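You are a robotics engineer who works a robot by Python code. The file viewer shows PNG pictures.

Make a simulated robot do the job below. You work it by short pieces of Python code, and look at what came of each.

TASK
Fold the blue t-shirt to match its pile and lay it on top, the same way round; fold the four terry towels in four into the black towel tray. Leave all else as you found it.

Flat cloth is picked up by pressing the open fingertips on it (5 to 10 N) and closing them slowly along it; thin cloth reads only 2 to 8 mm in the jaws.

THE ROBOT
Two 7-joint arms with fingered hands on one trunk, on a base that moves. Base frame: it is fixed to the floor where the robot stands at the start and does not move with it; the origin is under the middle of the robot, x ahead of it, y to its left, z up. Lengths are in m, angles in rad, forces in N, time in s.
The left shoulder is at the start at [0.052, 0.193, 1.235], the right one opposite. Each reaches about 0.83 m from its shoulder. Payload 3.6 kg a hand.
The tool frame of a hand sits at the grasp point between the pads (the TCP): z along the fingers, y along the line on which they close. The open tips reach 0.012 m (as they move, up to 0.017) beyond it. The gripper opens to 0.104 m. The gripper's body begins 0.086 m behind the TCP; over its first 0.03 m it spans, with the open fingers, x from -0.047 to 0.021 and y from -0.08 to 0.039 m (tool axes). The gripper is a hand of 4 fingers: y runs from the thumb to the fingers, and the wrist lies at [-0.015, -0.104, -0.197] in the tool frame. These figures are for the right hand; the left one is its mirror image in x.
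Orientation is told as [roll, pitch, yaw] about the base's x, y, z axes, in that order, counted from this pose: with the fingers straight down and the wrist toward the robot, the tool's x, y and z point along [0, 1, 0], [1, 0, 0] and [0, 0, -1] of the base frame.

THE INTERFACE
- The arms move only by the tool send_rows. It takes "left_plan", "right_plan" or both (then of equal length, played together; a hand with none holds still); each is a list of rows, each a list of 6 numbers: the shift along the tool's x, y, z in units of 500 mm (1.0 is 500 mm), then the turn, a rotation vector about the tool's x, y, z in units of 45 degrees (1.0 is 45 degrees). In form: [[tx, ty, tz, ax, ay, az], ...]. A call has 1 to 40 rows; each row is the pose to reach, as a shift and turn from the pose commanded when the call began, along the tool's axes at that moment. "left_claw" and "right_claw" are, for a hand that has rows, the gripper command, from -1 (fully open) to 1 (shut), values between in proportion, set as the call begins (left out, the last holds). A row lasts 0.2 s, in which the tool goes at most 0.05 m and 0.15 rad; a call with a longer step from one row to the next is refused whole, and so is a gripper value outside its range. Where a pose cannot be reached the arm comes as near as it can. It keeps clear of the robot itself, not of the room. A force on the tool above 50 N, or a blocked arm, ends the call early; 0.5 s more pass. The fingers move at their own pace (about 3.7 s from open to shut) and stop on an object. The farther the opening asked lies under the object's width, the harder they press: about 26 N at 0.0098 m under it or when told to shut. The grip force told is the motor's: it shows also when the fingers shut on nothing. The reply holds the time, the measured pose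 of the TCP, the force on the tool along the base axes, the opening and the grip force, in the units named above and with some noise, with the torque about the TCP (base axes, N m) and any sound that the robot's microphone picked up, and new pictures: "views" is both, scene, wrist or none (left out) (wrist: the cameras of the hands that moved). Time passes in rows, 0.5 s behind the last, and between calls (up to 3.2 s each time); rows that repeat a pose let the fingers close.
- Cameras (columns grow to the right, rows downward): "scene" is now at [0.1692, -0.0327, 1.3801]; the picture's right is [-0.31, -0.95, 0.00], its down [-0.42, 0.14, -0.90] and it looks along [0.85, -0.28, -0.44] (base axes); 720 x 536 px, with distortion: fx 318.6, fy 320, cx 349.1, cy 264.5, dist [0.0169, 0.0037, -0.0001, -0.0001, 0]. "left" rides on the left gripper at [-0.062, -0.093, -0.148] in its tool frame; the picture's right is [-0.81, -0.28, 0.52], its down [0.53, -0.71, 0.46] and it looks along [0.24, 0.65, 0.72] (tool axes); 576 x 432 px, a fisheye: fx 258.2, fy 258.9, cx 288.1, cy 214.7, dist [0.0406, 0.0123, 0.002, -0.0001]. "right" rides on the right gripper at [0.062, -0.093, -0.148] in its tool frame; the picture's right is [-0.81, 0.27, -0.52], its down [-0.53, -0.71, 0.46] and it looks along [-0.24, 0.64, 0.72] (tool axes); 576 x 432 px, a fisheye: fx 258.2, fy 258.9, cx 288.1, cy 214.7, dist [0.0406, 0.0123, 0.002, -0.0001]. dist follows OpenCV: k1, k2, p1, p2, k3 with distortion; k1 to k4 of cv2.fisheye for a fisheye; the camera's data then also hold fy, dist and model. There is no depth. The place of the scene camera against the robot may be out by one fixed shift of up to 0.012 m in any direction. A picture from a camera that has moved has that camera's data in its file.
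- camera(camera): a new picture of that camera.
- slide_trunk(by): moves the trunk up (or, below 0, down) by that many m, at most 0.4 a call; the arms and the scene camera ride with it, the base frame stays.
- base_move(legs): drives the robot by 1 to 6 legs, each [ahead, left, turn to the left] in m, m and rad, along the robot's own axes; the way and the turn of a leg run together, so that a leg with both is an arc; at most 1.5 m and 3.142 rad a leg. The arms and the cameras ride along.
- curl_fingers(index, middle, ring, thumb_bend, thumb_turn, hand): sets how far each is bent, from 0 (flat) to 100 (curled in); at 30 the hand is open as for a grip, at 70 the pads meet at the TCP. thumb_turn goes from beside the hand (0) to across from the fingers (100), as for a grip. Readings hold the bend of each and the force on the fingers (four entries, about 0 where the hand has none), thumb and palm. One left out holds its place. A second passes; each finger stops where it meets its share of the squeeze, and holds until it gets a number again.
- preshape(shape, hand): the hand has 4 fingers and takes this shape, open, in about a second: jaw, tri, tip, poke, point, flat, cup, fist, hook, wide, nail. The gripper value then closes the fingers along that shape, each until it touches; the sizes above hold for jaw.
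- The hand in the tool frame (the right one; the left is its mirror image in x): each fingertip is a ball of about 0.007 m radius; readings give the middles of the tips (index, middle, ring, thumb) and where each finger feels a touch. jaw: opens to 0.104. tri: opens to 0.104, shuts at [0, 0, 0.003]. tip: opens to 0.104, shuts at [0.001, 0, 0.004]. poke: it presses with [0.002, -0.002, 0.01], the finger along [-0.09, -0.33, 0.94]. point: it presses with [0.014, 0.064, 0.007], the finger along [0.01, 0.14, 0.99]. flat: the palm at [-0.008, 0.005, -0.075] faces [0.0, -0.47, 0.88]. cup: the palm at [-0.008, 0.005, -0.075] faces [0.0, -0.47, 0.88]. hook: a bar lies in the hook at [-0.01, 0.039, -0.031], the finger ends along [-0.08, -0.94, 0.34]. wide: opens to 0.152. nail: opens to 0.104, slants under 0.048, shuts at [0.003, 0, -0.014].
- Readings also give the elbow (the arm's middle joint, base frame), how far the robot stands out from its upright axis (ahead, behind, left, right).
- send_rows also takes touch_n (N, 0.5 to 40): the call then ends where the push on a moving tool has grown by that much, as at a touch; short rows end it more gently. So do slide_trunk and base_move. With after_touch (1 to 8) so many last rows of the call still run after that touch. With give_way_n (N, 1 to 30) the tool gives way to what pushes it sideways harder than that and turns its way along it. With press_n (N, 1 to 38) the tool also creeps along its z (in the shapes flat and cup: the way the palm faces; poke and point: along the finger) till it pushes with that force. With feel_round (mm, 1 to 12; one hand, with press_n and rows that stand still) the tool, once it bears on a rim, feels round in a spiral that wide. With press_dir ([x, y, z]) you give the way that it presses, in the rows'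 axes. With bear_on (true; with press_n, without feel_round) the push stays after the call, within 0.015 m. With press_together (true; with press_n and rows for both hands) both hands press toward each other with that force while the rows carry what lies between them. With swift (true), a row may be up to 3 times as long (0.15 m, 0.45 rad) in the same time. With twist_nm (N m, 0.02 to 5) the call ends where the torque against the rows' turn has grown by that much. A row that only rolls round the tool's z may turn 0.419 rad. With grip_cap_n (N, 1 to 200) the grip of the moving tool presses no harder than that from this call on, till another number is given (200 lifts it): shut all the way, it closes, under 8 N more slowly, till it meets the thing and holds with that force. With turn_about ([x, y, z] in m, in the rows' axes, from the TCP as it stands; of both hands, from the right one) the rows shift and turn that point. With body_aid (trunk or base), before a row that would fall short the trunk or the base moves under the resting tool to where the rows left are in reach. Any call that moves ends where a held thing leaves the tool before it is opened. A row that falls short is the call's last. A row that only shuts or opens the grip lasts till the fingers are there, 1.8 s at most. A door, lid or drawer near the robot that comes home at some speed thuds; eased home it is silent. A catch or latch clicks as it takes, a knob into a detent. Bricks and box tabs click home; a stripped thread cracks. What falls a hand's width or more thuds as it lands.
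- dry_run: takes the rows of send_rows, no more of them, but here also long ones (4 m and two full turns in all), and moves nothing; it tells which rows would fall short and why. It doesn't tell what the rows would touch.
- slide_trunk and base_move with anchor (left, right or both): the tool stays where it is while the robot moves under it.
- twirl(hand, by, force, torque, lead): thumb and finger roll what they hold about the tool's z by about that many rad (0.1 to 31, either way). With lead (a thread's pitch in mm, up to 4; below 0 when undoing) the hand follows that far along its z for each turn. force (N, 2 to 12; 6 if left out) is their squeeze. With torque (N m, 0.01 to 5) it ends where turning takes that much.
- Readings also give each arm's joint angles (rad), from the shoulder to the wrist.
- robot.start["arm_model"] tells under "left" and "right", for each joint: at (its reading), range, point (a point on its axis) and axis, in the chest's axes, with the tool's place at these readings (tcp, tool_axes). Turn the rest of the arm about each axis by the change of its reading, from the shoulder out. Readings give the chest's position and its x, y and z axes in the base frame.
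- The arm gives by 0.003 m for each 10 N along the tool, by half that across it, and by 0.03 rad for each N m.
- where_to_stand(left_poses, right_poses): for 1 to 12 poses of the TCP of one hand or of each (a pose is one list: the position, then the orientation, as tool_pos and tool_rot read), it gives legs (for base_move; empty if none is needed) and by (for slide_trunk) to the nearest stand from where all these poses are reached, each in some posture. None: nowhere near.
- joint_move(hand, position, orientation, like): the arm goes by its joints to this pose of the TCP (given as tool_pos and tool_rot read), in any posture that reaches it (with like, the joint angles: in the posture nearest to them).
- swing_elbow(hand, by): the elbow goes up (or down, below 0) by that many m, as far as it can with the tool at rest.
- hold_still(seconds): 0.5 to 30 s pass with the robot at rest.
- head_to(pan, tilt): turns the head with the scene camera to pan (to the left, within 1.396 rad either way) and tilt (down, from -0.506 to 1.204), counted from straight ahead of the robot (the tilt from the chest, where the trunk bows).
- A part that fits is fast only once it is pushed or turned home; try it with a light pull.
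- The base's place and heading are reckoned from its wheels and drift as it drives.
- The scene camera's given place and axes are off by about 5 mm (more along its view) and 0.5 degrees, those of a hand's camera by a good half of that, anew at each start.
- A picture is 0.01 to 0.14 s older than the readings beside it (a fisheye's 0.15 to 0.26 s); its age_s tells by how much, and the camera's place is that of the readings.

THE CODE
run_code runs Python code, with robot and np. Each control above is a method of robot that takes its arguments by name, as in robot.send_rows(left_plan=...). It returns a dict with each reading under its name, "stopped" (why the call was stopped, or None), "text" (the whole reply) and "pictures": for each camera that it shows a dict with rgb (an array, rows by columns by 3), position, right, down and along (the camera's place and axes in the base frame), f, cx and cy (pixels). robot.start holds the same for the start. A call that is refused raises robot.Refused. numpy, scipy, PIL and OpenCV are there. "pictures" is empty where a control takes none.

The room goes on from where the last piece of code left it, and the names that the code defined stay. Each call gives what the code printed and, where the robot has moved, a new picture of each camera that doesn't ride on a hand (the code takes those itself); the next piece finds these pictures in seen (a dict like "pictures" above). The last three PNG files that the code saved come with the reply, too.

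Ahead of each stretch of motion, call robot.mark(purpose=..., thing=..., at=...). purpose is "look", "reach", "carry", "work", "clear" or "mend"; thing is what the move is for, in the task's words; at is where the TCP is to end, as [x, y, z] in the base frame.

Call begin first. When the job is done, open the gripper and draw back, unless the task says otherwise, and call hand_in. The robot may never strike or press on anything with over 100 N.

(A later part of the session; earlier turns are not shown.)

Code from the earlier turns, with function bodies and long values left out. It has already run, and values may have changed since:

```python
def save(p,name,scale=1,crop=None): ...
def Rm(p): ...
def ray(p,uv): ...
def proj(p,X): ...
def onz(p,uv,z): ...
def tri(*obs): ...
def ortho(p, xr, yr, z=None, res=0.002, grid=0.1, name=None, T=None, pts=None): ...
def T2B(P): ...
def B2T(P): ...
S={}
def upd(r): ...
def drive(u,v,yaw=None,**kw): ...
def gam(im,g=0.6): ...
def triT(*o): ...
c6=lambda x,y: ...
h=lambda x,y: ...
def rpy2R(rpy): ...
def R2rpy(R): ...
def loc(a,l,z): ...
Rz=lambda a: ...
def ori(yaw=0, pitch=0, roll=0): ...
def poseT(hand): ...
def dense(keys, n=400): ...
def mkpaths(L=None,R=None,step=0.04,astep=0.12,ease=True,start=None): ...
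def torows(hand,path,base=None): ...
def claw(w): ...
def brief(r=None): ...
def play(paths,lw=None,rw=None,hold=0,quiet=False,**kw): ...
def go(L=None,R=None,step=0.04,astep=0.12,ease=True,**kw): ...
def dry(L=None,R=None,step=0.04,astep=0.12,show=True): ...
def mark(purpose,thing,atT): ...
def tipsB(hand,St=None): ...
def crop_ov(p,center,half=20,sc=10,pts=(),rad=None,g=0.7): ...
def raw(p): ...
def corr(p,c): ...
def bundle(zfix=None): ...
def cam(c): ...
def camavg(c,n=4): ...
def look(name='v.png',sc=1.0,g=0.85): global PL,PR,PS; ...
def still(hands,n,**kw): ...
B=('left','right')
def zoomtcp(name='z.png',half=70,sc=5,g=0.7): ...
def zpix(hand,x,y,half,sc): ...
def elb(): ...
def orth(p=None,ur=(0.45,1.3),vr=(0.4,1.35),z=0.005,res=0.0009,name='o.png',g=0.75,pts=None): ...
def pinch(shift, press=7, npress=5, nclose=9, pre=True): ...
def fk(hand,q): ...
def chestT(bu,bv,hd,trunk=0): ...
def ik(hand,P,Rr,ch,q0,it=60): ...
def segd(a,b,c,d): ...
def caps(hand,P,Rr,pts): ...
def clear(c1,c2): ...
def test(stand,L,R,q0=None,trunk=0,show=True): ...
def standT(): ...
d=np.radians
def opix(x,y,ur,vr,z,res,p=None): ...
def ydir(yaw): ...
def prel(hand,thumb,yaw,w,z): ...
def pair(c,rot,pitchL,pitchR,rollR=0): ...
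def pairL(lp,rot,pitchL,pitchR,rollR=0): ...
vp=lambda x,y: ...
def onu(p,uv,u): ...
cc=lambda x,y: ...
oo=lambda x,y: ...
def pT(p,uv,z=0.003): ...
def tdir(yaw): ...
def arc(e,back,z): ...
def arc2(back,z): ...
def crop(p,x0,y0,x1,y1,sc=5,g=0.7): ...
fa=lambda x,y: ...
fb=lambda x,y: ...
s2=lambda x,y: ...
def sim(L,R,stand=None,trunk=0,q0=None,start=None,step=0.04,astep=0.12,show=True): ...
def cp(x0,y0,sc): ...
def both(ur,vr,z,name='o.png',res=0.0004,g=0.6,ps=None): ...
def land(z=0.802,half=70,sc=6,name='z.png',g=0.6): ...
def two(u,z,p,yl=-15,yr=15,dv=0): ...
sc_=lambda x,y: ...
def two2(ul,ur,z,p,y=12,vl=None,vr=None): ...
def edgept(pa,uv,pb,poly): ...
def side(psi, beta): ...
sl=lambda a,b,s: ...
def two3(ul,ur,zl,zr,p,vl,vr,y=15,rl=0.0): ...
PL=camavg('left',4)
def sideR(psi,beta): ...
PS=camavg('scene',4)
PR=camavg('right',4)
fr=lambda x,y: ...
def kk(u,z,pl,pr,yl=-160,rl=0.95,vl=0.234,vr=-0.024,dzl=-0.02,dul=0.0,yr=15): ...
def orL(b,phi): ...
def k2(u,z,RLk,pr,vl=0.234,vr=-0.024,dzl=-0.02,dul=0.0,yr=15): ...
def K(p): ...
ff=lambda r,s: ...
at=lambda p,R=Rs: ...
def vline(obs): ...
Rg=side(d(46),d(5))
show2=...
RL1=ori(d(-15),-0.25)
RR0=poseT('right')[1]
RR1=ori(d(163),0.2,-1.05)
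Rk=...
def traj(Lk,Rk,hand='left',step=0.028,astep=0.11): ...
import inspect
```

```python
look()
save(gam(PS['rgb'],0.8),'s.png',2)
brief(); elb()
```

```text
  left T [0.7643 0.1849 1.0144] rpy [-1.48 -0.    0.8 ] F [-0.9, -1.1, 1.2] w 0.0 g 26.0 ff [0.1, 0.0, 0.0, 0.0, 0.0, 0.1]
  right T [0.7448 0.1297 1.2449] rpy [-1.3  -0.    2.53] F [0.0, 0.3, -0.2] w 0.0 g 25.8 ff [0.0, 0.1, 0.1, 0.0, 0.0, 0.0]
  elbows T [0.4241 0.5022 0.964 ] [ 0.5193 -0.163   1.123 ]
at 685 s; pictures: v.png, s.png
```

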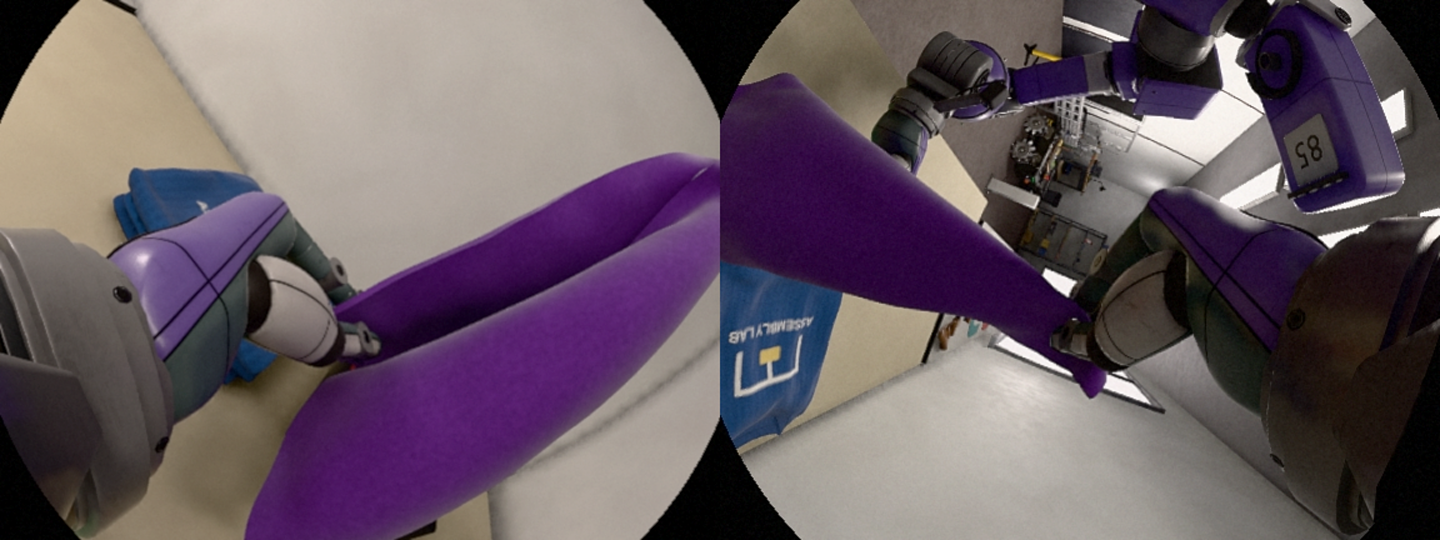

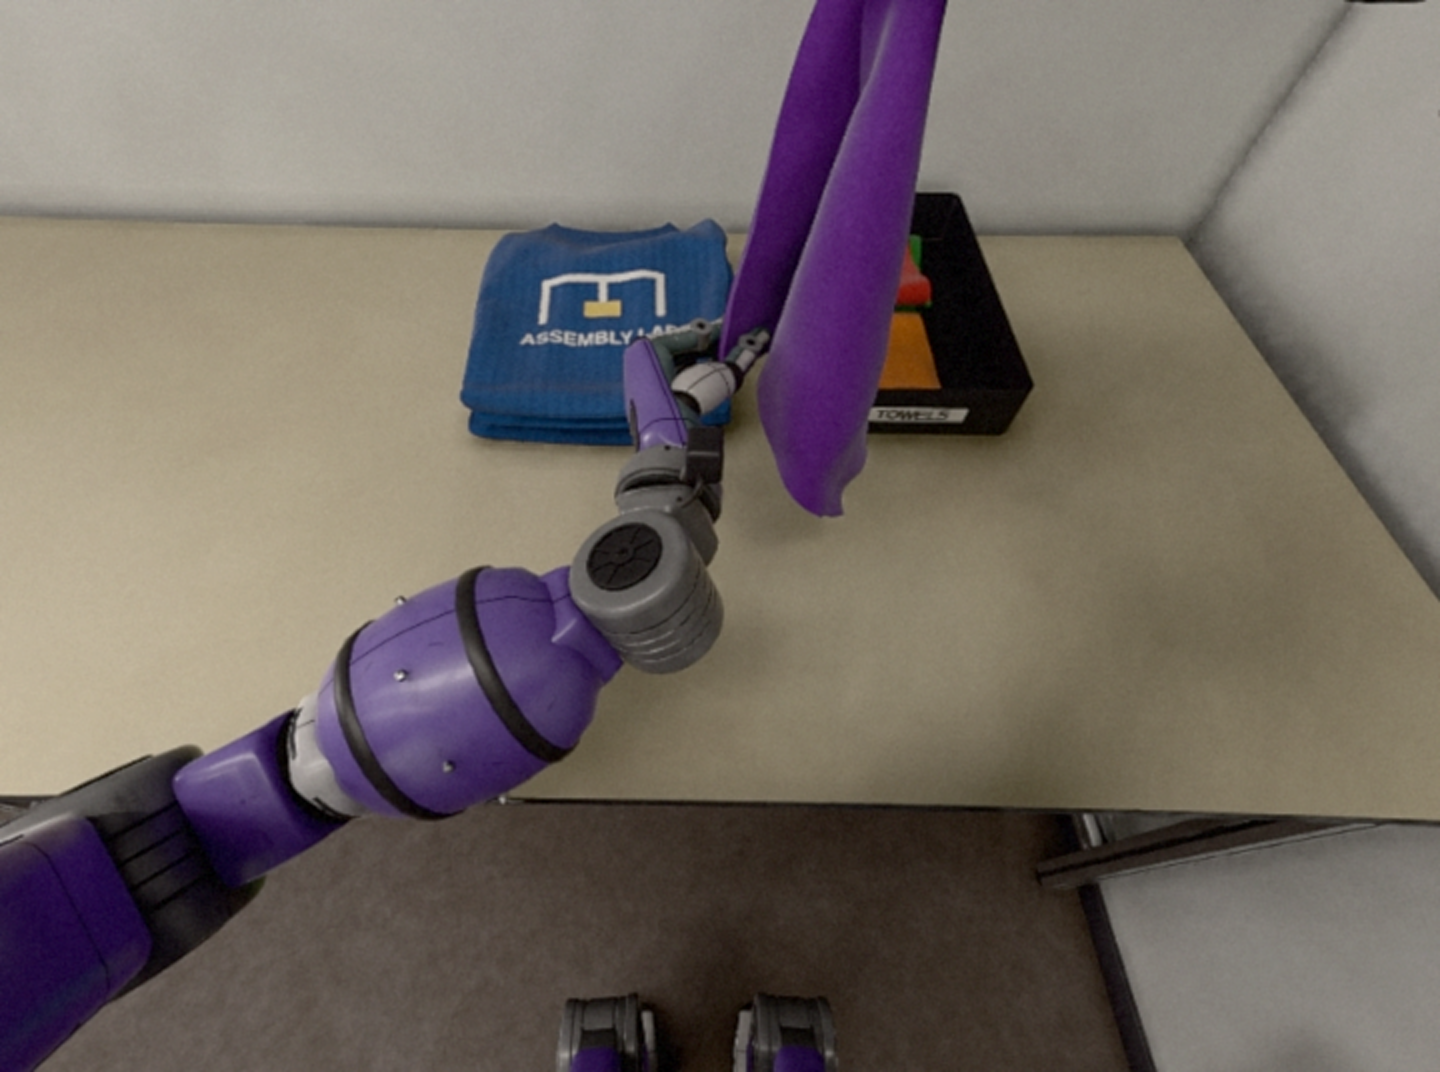

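```python
mir=lambda R_: np.diag([1,-1,1.])@R_@np.diag([-1,1,1.])
print(np.round(R2rpy(mir(ori(d(-163),0.25,0.98))),2), np.round(R2rpy(RR1),2))
for ps,be in [(-10,20),(-20,25),(-25,5),(-30,10)]:
    Rm1=side(d(ps),d(be))
    Lk=[((0.768,0.235,1.04),sl(Rg,Rm1,0.6)),((0.772,0.275,1.07),Rm1),((0.78,0.32,1.12),sl(Rm1,RL1,0.55)),((0.785,0.332,1.135),RL1)]
    t=dry(Lk,Rk,step=0.028,astep=0.11,show=False)
    print(ps,be,t[:400])
    tr=traj(Lk,Rk,'left'); print(np.round(tr[::4],2))
    pa=mkpaths(Lk,Rk,0.028,0.11); print(np.round([np.linalg.norm(a[0]-b[0]) for a,b in zip(pa['left'],pa['right'])],3))
```

```text
[-0.98  0.25  2.84] [-1.05  0.2   2.84]
-10 20 every row is in reach
[[ 0.79  0.43 -1.05  2.03  2.4   1.04 -0.41  0.43  0.52  0.97  0.  ]
 [ 1.09  0.83 -1.17  2.07  2.84  0.57 -0.43  0.46  0.62  1.07  0.  ]
 [ 1.69  1.   -1.65  1.85  2.84 -0.09 -0.15  0.48  0.66  1.18  0.  ]
 [ 2.36  0.96 -2.24  1.87  2.61 -0.16  0.11  0.48  0.65  1.3   0.  ]
 [ 2.77  0.78 -2.55  1.98  1.45 -0.2   1.23  0.47  0.62  1.39  0.  ]
 [ 2.85  0.66 -2.48  2.07  1.05 -0.56  1.48  0.47  0.59  1.42  0.  ]]
[0.237 0.236 0.234 0.233 0.233 0.232 0.231 0.229 0.228 0.226 0.224 0.222 0.22  0.219 0.219 0.219 0.22  0.221 0.222 0.225 0.227 0.228]
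-20 25 every row is in reach
[[ 0.79  0.43 -1.05  2.03  2.4   1.04 -0.41  0.43  0.52  0.97  0.  ]
 [ 1.08  0.81 -1.17  2.07  2.84  0.58 -0.47  0.46  0.62  1.06  0.  ]
 [ 1.69  0.97 -1.68  1.86  2.84 -0.04 -0.19  0.49  0.65  1.18  0.  ]
 [ 2.06  0.94 -1.92  1.7   2.69 -0.43 -0.06  0.5   0.65  1.25  0.  ]
 [ 2.68  0.81 -2.48  1.88  2.31 -0.23  0.35  0.48  0.63  1.37  0.  ]
 [ 2.85  0.68 -2.52  2.03  1.18 -0.43  1.39  0.47  0.6   1.42  0.  ]]
[0.237 0.236 0.235 0.234 0.233 0.232 0.232 0.231 0.23  0.228 0.227 0.226 0.224 0.221 0.219 0.219 0.219 0.22  0.22  0.222 0.224 0.227 0.228]
-25 5 every row is in reach
[[ 0.78  0.42 -1.05  2.02  2.39  1.03 -0.39  0.43  0.52  0.97  0.  ]
 [ 0.94  0.76 -1.04  2.01  2.69  0.45 -0.31  0.44  0.61  1.04  0.  ]
 [ 1.21  0.89 -1.16  1.74  2.84 -0.25 -0.24  0.46  0.64  1.1   0.  ]
 [ 1.46  0.85 -1.28  1.44  2.76 -0.77 -0.14  0.5   0.63  1.14  0.  ]
 [ 1.83  1.   -1.53  1.67  2.35 -0.6   0.17  0.49  0.66  1.21  0.  ]
 [ 2.23  1.01 -1.84  1.87  1.74 -0.57  0.69  0.48  0.66  1.28  0.  ]
 [ 2.42  0.92 -1.94  2.03  1.18 -0.81  1.12  0.49  0.65  1.32  0.  ]]
[0.237 0.236 0.235 0.234 0.233 0.233 0.232 0.231 0.23  0.229 0.228 0.226 0.225 0.223 0.222 0.22  0.219 0.219 0.219 0.219 0.22  0.221 0.222 0.223
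 0.225 0.227 0.228]
-30 10 every row is in reach
[[ 0.78  0.42 -1.05  2.02  2.39  1.03 -0.39  0.43  0.52  0.97  0.  ]
 [ 0.96  0.77 -1.06  2.02  2.73  0.47 -0.36  0.44  0.61  1.04  0.  ]
 [ 1.29  0.9  -1.26  1.75  2.84 -0.21 -0.25  0.47  0.64  1.11  0.  ]
 [ 1.53  0.79 -1.36  1.32  2.81 -0.91 -0.19  0.52  0.61  1.14  0.  ]
 [ 1.85  0.96 -1.57  1.6   2.43 -0.68  0.08  0.5   0.65  1.22  0.  ]
 [ 2.26  0.99 -1.87  1.83  1.85 -0.58  0.58  0.48  0.66  1.29  0.  ]
 [ 2.49  0.9  -2.02  2.02  1.21 -0.76  1.11  0.49  0.64  1.34  0.  ]]
[0.237 0.236 0.235 0.234 0.233 0.233 0.232 0.232 0.231 0.23  0.229 0.227 0.226 0.225 0.223 0.221 0.219 0.219 0.219 0.219 0.22  0.22  0.222 0.223
 0.225 0.227 0.228]
at 685 s; pictures: scene
```

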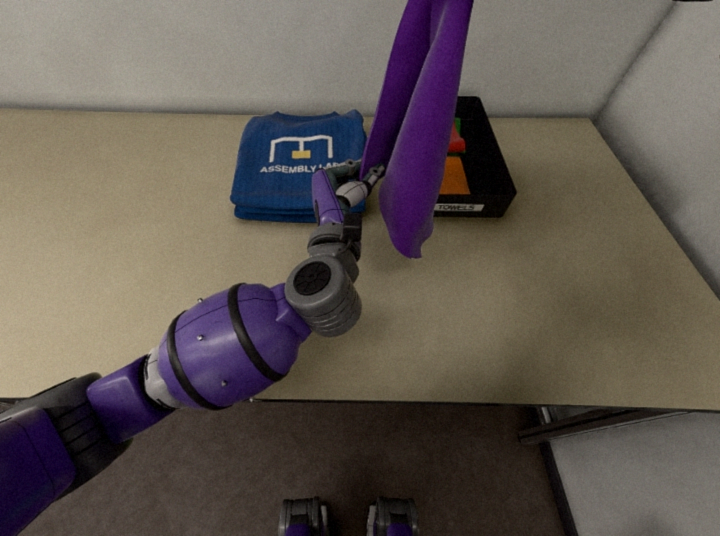

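```python
Rm1=side(d(-25),d(5))
Lk=[((0.768,0.235,1.04),sl(Rg,Rm1,0.6)),((0.772,0.278,1.07),Rm1),((0.78,0.325,1.12),sl(Rm1,RL1,0.55)),((0.785,0.332,1.135),RL1)]
def kk(u,z,pl,RRk,vl=0.332,vr=0.104,dzr=-0.02,yl=-15):
    return ((u,vl,z),ori(d(yl),pl)),((u,vr,z+dzr),RRk)
orR=lambda b,phi: mir(orL(d(b),d(phi)))
RRa=mir(ori(d(-163),0.25,0.98)); RRb=mir(ori(d(-160),0.05,0.85))
lay=[kk(0.80,1.094,-0.28,RRa),kk(0.755,1.069,-0.2,sl(RRa,RRb,0.25)),kk(0.68,1.003,-0.02,sl(RRa,RRb,0.6)),kk(0.604,0.92,0.18,RRb),
     kk(0.632,0.918,0.22,orR(46,30)),kk(0.682,0.90,0.26,orR(54,54)),kk(0.716,0.867,0.3,orR(60,72)),kk(0.742,0.835,0.32,orR(62,82),dzr=0)]
La=Lk+[k[0] for k in lay]; Ra=Rk+[k[1] for k in lay]
np.set_printoptions(linewidth=160,suppress=True)
for hd_ in ('left','right'):
    tr=traj(La,Ra,hd_); print(np.round(tr[::3],2))
sim(La,Ra,step=0.028,astep=0.11)
print([j['range'] for j in robot.start['arm_model']['left']['joints']] if 'joints' in robot.start['arm_model']['left'] else robot.start['arm_model']['left'].keys())
```

```text
[[ 0.78  0.43 -1.05  2.02  2.39  1.03 -0.39  0.43  0.52  0.97  0.  ]
 [ 0.89  0.7  -1.04  2.04  2.64  0.6  -0.33  0.44  0.59  1.02  0.  ]
 [ 1.07  0.85 -1.09  1.89  2.79  0.08 -0.28  0.45  0.63  1.07  0.  ]
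 [ 1.29  0.88 -1.2   1.61  2.84 -0.47 -0.21  0.48  0.64  1.11  0.  ]
 [ 1.48  0.87 -1.29  1.46  2.74 -0.76 -0.13  0.5   0.63  1.14  0.  ]
 [ 1.75  0.99 -1.47  1.63  2.44 -0.63  0.1   0.49  0.66  1.2   0.  ]
 [ 2.07  1.04 -1.7   1.79  2.01 -0.57  0.45  0.48  0.67  1.25  0.  ]
 [ 2.31  1.   -1.87  1.93  1.5  -0.64  0.87  0.48  0.66  1.3   0.  ]
 [ 2.41  0.91 -1.92  2.05  1.12 -0.87  1.14  0.49  0.64  1.32  0.  ]
 [ 2.33  0.86 -1.96  2.06  0.85 -0.9   1.28  0.51  0.63  1.31  0.  ]
 [ 2.31  0.89 -2.    2.24  0.87 -1.01  1.35  0.5   0.64  1.3   0.  ]
 [ 2.23  0.89 -2.06  2.36  0.83 -1.08  1.44  0.51  0.64  1.28  0.  ]
 [ 2.1   0.86 -2.13  2.42  0.72 -1.13  1.55  0.52  0.63  1.25  0.  ]
 [ 2.09  0.82 -2.14  2.35  0.82 -1.09  1.5   0.53  0.62  1.25  0.  ]
 [ 2.1   0.78 -2.14  2.22  0.92 -1.03  1.4   0.53  0.62  1.26  0.  ]
 [ 2.07  0.71 -2.14  2.03  1.02 -0.94  1.27  0.55  0.6   1.25  0.  ]
 [ 2.    0.62 -2.15  1.8   1.11 -0.85  1.15  0.56  0.57  1.23  0.  ]]
[[ 1.37  0.69 -0.38  1.66  2.17 -1.42 -2.13  0.52 -0.16  1.12  0.  ]
 [ 1.41  0.68 -0.4   1.62  2.17 -1.47 -2.15  0.53 -0.16  1.13  0.  ]
 [ 1.45  0.67 -0.42  1.58  2.17 -1.51 -2.17  0.53 -0.16  1.14  0.  ]
 [ 1.5   0.65 -0.45  1.5   2.16 -1.59 -2.2   0.54 -0.15  1.15  0.  ]
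 [ 1.54  0.63 -0.48  1.44  2.15 -1.66 -2.25  0.55 -0.14  1.16  0.  ]
 [ 1.55  0.61 -0.5   1.38  2.13 -1.72 -2.31  0.55 -0.14  1.16  0.  ]
 [ 1.55  0.6  -0.53  1.33  2.1  -1.76 -2.38  0.55 -0.14  1.16  0.  ]
 [ 1.53  0.6  -0.56  1.28  2.07 -1.81 -2.46  0.55 -0.13  1.15  0.  ]
 [ 1.52  0.59 -0.59  1.23  2.03 -1.84 -2.56  0.55 -0.13  1.15  0.  ]
 [ 1.47  0.56 -0.65  1.17  1.9  -1.81 -2.69  0.55 -0.12  1.13  0.  ]
 [ 1.24  0.7  -0.62  1.51  1.96 -1.7  -2.53  0.5  -0.16  1.09  0.  ]
 [ 1.01  0.81 -0.61  1.73  1.95 -1.58 -2.51  0.45 -0.19  1.07  0.  ]
 [ 0.8   0.89 -0.62  1.85  1.91 -1.45 -2.55  0.41 -0.2   1.05  0.  ]
 [ 0.88  0.8  -0.68  1.64  2.   -1.59 -2.44  0.43 -0.18  1.04  0.  ]
 [ 0.99  0.69 -0.73  1.37  2.08 -1.68 -2.27  0.46 -0.15  1.04  0.  ]
 [ 1.04  0.63 -0.75  1.2   2.07 -1.59 -2.05  0.48 -0.14  1.04  0.  ]
 [ 1.06  0.58 -0.77  1.07  2.03 -1.44 -1.87  0.49 -0.13  1.04  0.  ]]
sim: max err [0.0003 0.0002] min clear 0.168 min elbow z [0.9705 1.0382] R elbow v min -0.20 j4 max [2.42 1.85] q end [ 1.9  0.6 -2.1  1.6  1.2 -0.8  1. ] [ 1.1  0.5 -0.8  1.   2.  -1.4 -1.8]
dict_keys(['at', 'range', 'point', 'axis', 'slides', 'tcp', 'tool_axes'])
at 685 s; pictures: none, as the robot has not moved
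```

```python
print(robot.start['arm_model']['left']['range'])
t=dry(Lk,Rk,step=0.028,astep=0.11)
if 'every row' in t:
    mark('carry','purple terry towel',(0.785,0.332,1.135))
    r=go(Lk,Rk,step=0.028,astep=0.11,hold=2); elb(); print(S['left_joint angles'],S['right_joint angles'])
    look()
    save(gam(PS['rgb'],0.8),'s.png',2)
```

```text
[[-1.15192, 2.96706], [-0.40143, 2.56563], [-2.56563, 2.56563], [0.03491, 2.51327], [-2.86234, 2.86234], [-2.00713, 2.00713], [-3.00197, 3.00197]]
27 rows: every row is in reach
stopped: None | t 691.5 | []
  left T [0.7846 0.3316 1.1351] rpy [ 0.   -0.25 -0.26] F [0.7, -3.0, 0.0] w 0.0 g 26.2 ff [0.1, 0.1, 0.1, 0.0, 0.1, 0.1]
  right T [0.785  0.1042 1.1297] rpy [-1.05  0.2   2.84] F [-0.3, 3.0, -0.2] w 0.0 g 25.5 ff [0.0, 0.0, 0.1, 0.0, 0.1, 0.1]
  elbows T [0.5135 0.6361 1.245 ] [ 0.5531 -0.1279  1.143 ]
[1.963, 0.887, -1.367, 2.073, 0.958, -1.225, 0.995] [1.513, 0.574, -0.593, 1.21, 2.005, -1.847, -2.588]
at 694 s; pictures: scene, v.png, s.png
```

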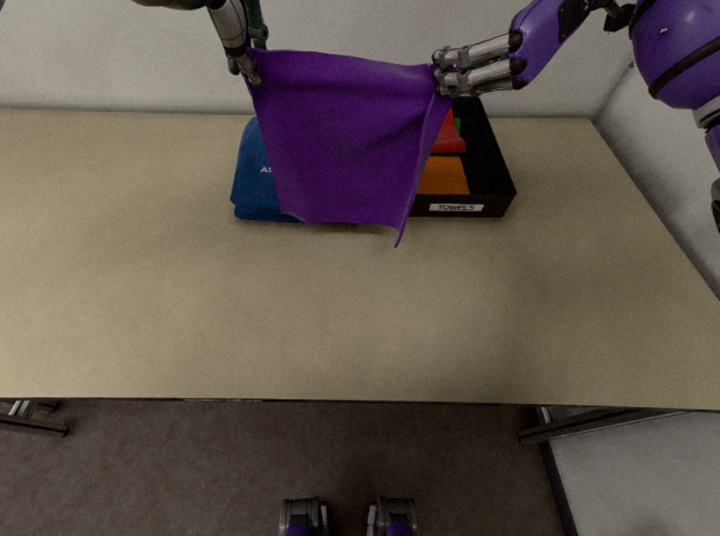

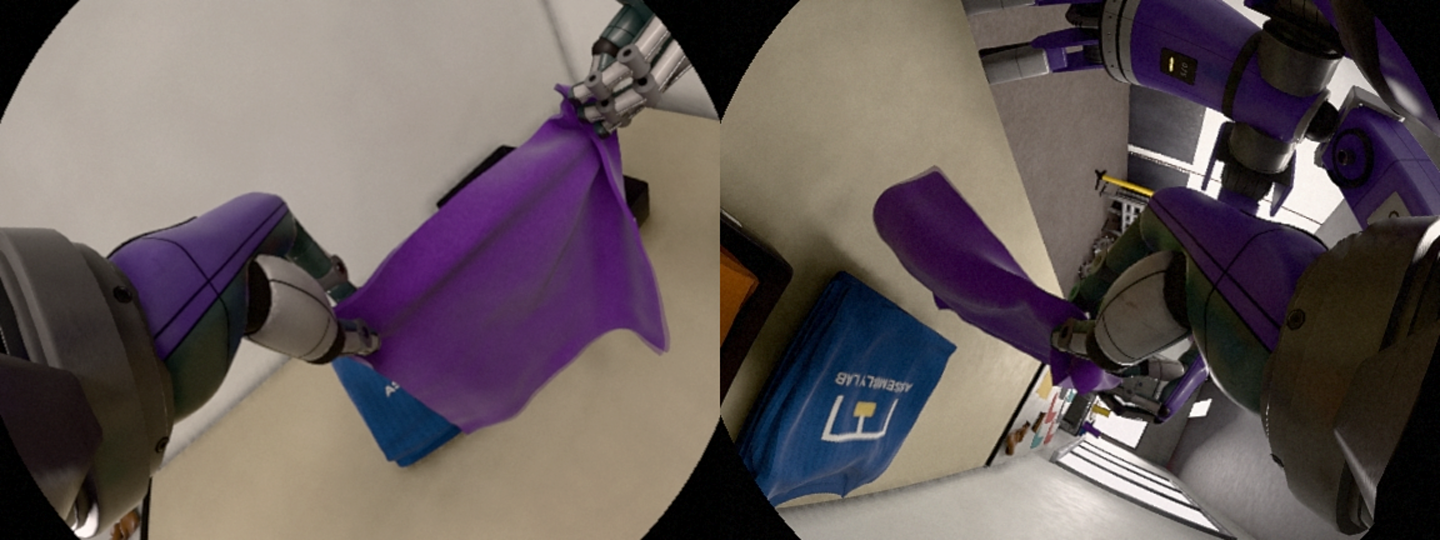

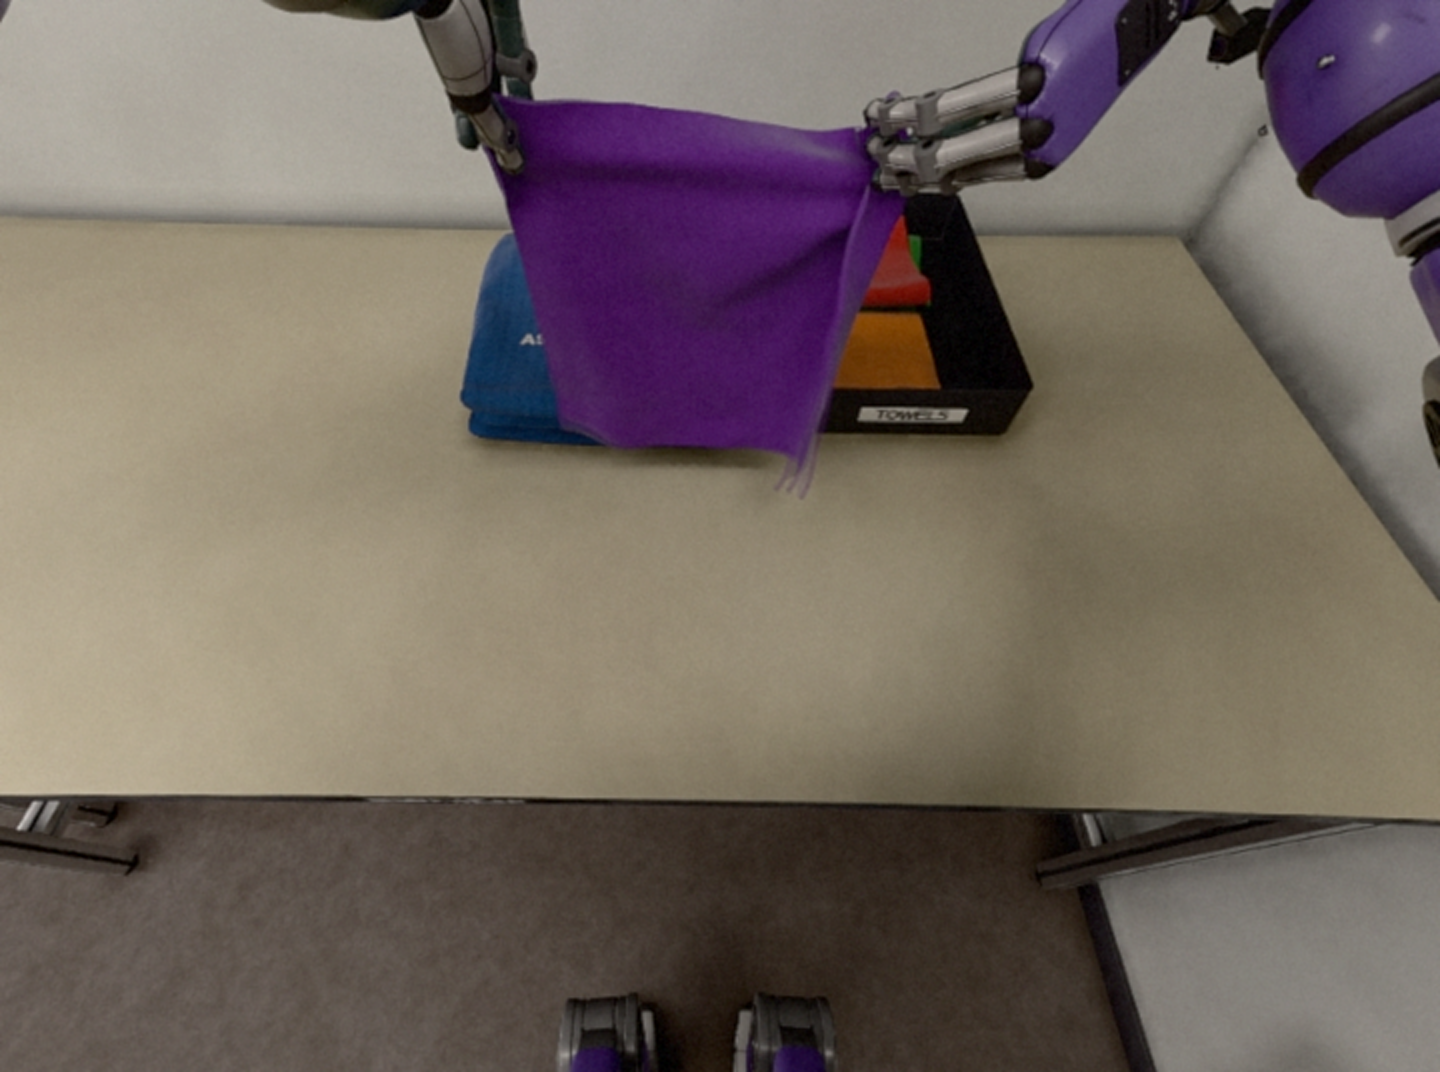

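```python
look(sc=1.3)
save(crop(PS,200,20,500,270,4,0.7),'s.png',1)
```

```text
at 695 s; pictures: v.png, s.png
```

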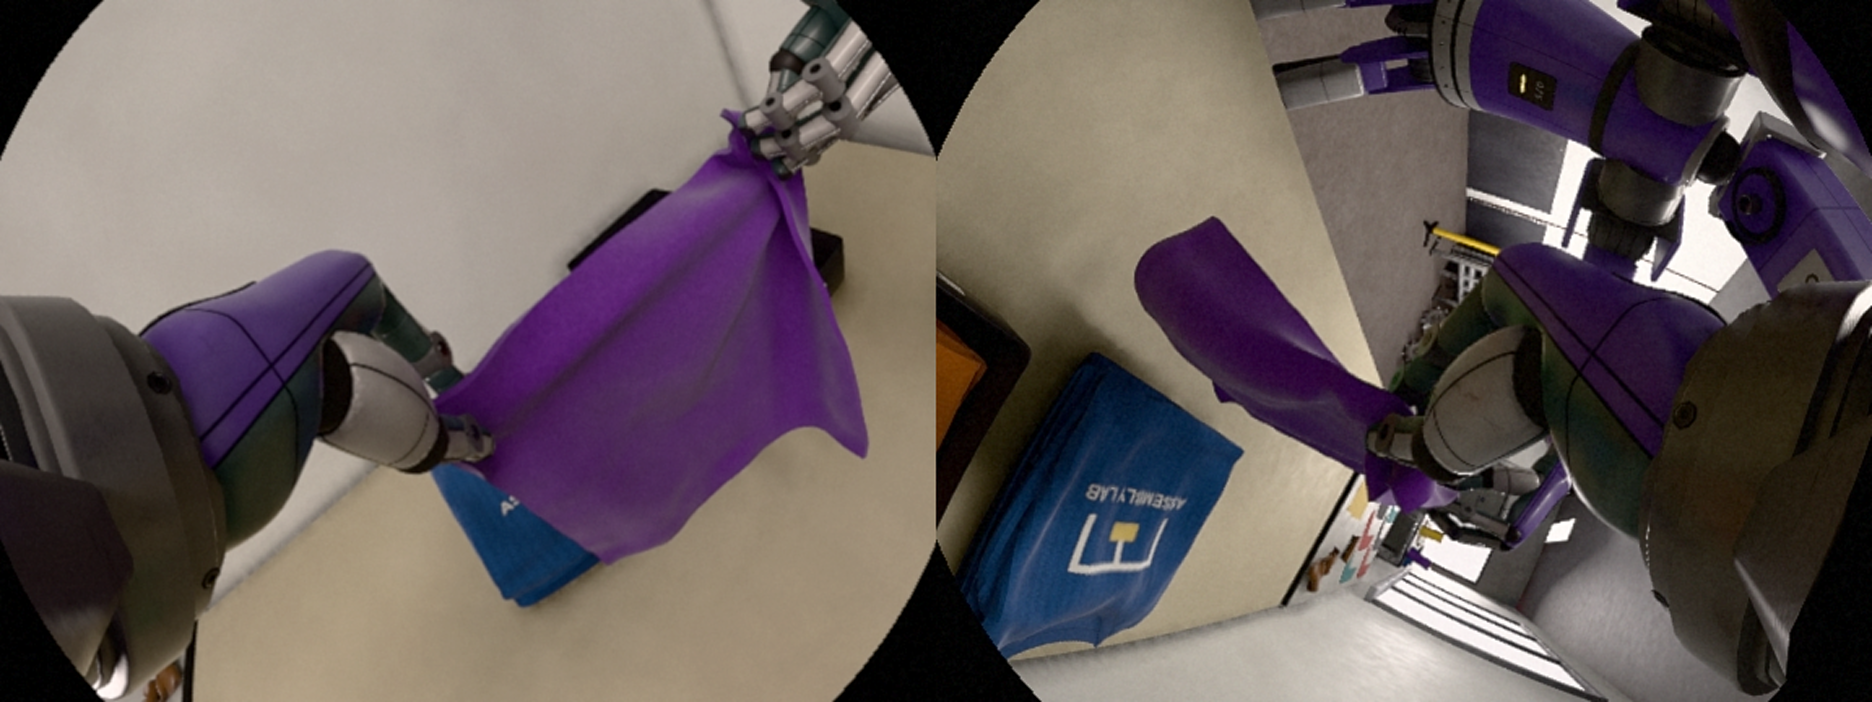

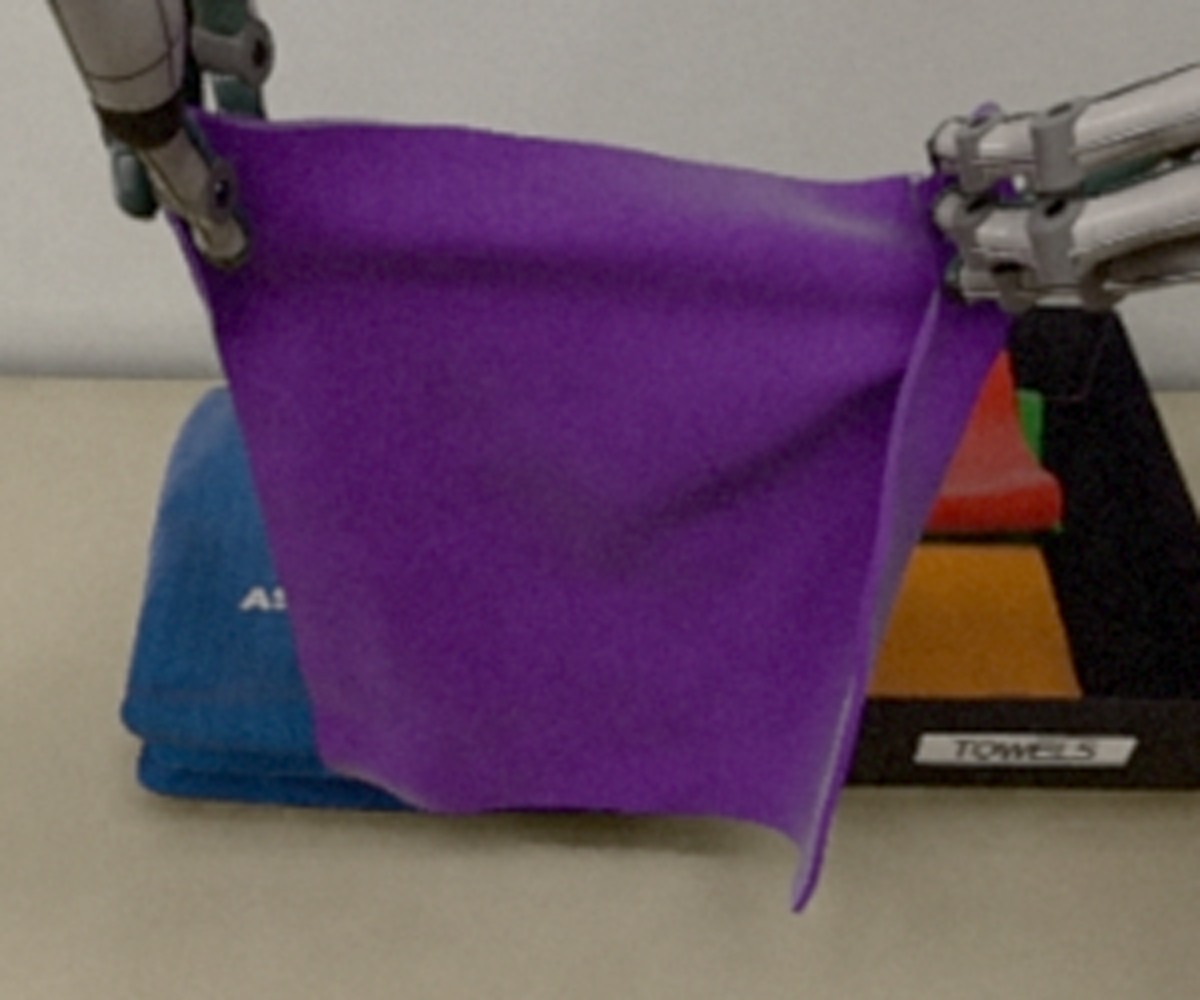

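```python
print('C',triT((PS,(399.3,247.5)),(PL,(532.3,281.8))), triT((PS,(399.3,247.5)),(PR,(170.5,133.5))), triT((PL,(532.3,281.8)),(PR,(170.5,133.5))))
print('D',triT((PS,(280.5,210.5)),(PL,(372.3,346.5))))
print('bump',triT((PS,(200+440/4,20+811/4)),(PL,(668/1.625,541/1.625))))
print('curl',triT((PS,(200+770/4,20+826/4)),(PL,(808/1.625,427/1.625))))
print('A',triT((PS,(200+190/4,20+108/4)),(PL,(437/1.625,402/1.625))))
print('B',triT((PS,(200+988/4,20+106/4)),(PL,(724/1.625,112/1.625))))
save(np.hstack([crop(PL,410,30,560,200,6,0.6),crop(PR,220,190,370,360,6,0.6)]),'z.png',1)
```

```text
C (array([0.6994, 0.1383, 0.9055]), [[-0.5, 0.3], [0.1, -0.7]]) (array([0.6982, 0.1383, 0.9081]), [[-0.2, -0.1], [-0.0, -0.2]]) (array([0.6983, 0.1397, 0.9069]), [[0.4, 0.1], [-0.2, 0.3]])
D (array([0.8065, 0.35  , 0.8787]), [[0.2, 0.0], [-0.2, 0.2]])
bump (array([0.7866, 0.2938, 0.8671]), [[0.2, -0.0], [-0.2, 0.2]])
curl (array([0.755 , 0.1422, 0.8952]), [[0.8, -0.6], [-0.2, 1.2]])
A (array([0.7708, 0.3289, 1.1665]), [[0.9, -0.2], [-0.9, 1.3]])
B (array([0.8186, 0.1028, 1.1474]), [[-0.3, 0.8], [-0.3, -0.7]])
at 695 s; pictures: z.png
```

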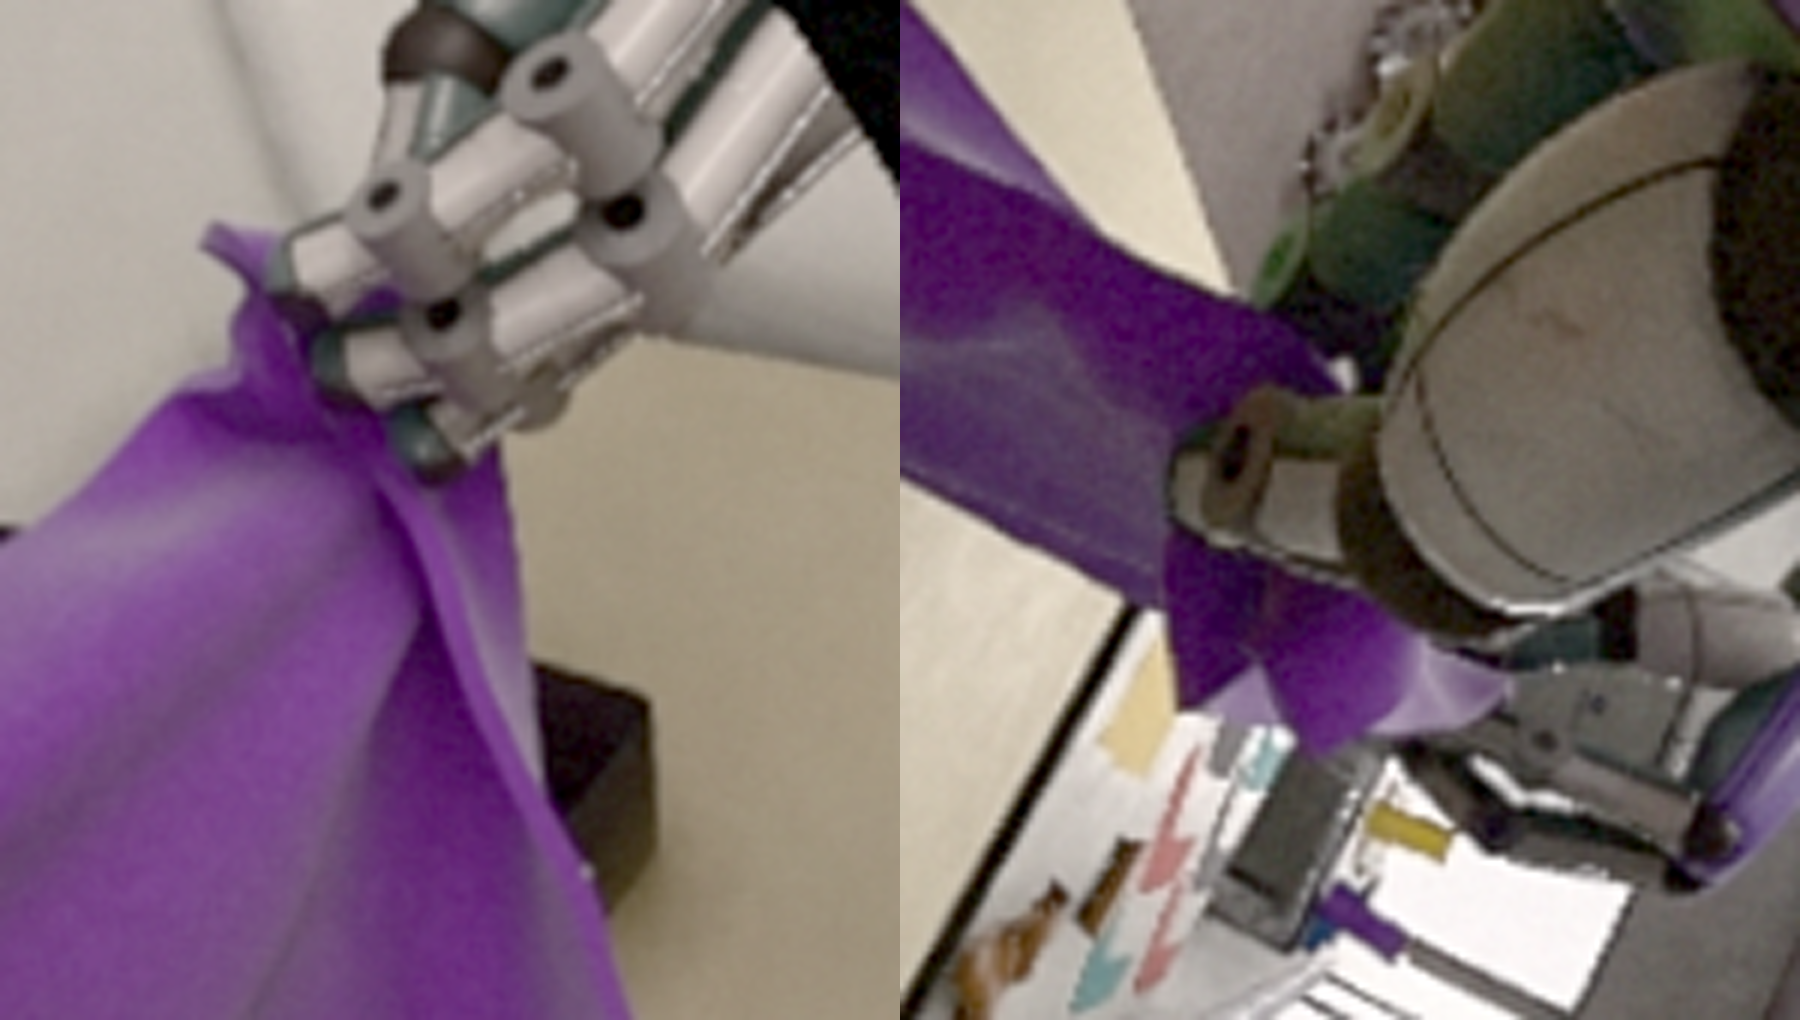

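```python
for yw,pt,rl in [(168,0.1,-0.75),(175,0.1,-0.75),(180,0.0,-0.75),(185,0.0,-0.8),(190,0.0,-0.9),(180,-0.2,-0.75),(195,-0.1,-0.7)]:
    Lk=[((0.795,0.332,1.095),ori(d(-15),-0.28))]; Rk=[((0.795,0.112,1.072),ori(d(yw),pt,rl))]
    t=dry(Lk,Rk,step=0.02,astep=0.08,show=False); tr=traj(Lk,Rk,'right')
    print(yw,pt,rl,t[:150].replace('\n',' '),np.round(tr[-1],2), np.round(ori(d(yw),pt,rl)[:,2],2))
```

```text
168 0.1 -0.75 every row is in reach [ 1.63  0.44 -0.78  0.95  1.86 -1.98 -2.58  0.58 -0.09  1.16  0.  ] [ 0.21  0.65 -0.73]
175 0.1 -0.75 every row is in reach [ 1.77  0.42 -1.08  0.79  2.04 -1.99 -2.78  0.59 -0.08  1.2   0.  ] [ 0.13  0.67 -0.73]
180 0.0 -0.75 right hand would fall short: row 7 (row 7: joint 6, 7 at its end (1 is at the shoulder); short by 0.006 m and 0.052 rad; the last pose is in reach wit [ 1.97  0.35 -1.7   0.59  2.52 -1.99 -2.98  0.6  -0.05  1.24  0.01] [ 0.    0.68 -0.73]
185 0.0 -0.8 right hand would fall short: row 6, 7, 8 (row 6: joint 6, 7 at its end (1 is at the shoulder); short by 0.004 m and 0.035 rad; no clear posture reache [ 1.93  0.4  -1.59  0.69  2.45 -1.99 -2.98  0.6  -0.06  1.23  0.03] [-0.06  0.71 -0.7 ]
190 0.0 -0.9 right hand would fall short: row 5, 6, 7, 8 (row 5: joint 6, 7 at its end (1 is at the shoulder); short by 0.004 m and 0.035 rad; no clear posture rea [ 1.87  0.44 -1.46  0.79  2.41 -1.99 -2.98  0.59 -0.08  1.22  0.05] [-0.14  0.77 -0.62]
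180 -0.2 -0.75 right hand would fall short: row 7, 8, 9 (row 7: joint 5, 6, 7 at its end (1 is at the shoulder); short by 0.009 m and 0.087 rad; no clear posture rea [ 2.02  0.33 -2.03  0.6   2.84 -1.99 -2.98  0.6  -0.05  1.25  0.04] [-0.15  0.68 -0.72]
195 -0.1 -0.7 right hand would fall short: row 6, 7, 8, 9, 10 (row 6: joint 6, 7 at its end (1 is at the shoulder); short by 0.006 m and 0.07 rad; no clear posture  [ 2.03  0.36 -1.82  0.79  2.54 -1.99 -2.98  0.6  -0.06  1.25  0.06] [-0.24  0.6  -0.76]
at 695 s; pictures: scene
```

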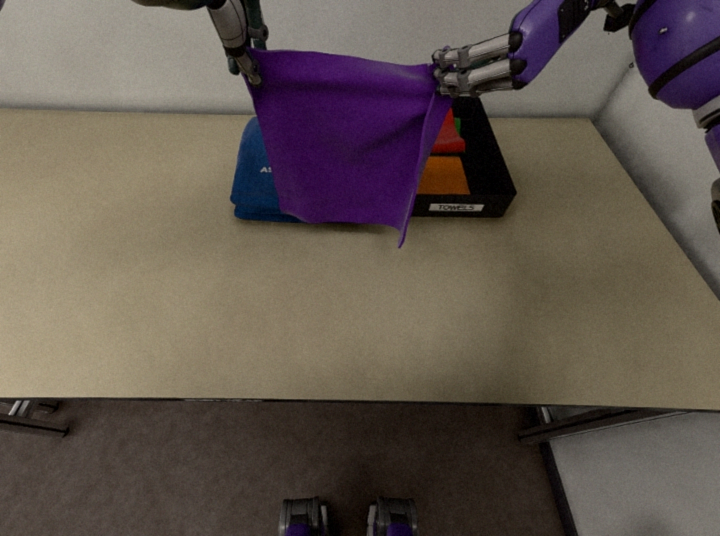

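```python
Lk=[((0.795,0.332,1.098),ori(d(-15),-0.28))]; Rk=[((0.793,0.112,1.068),ori(d(173),0.1,-0.8))]
t=dry(Lk,Rk,step=0.015,astep=0.07)
if 'every row' in t:
    mark('work','purple terry towel: first fold',(0.795,0.332,1.098))
    r=go(Lk,Rk,step=0.015,astep=0.07,hold=2); elb()
    look(sc=1.3)
    save(crop(PS,200,40,500,290,4,0.7),'s.png',1)
```

```text
6 rows: every row is in reach
stopped: None | t 696.5 | []
  left T [0.7956 0.3319 1.0982] rpy [ 0.   -0.28 -0.26] F [0.5, -2.5, 0.0] w 0.0 g 25.8 ff [0.0, 0.0, 0.0, 0.0, 0.0, 0.0]
  right T [0.7926 0.1116 1.0684] rpy [-0.8   0.1   3.02] F [-0.4, 2.5, 0.1] w 0.0 g 26.6 ff [0.0, 0.0, 0.0, 0.0, 0.0, 0.0]
  elbows T [0.5121 0.6386 1.223 ] [ 0.5852 -0.0797  1.173 ]
at 697 s; pictures: scene, v.png, s.png
```

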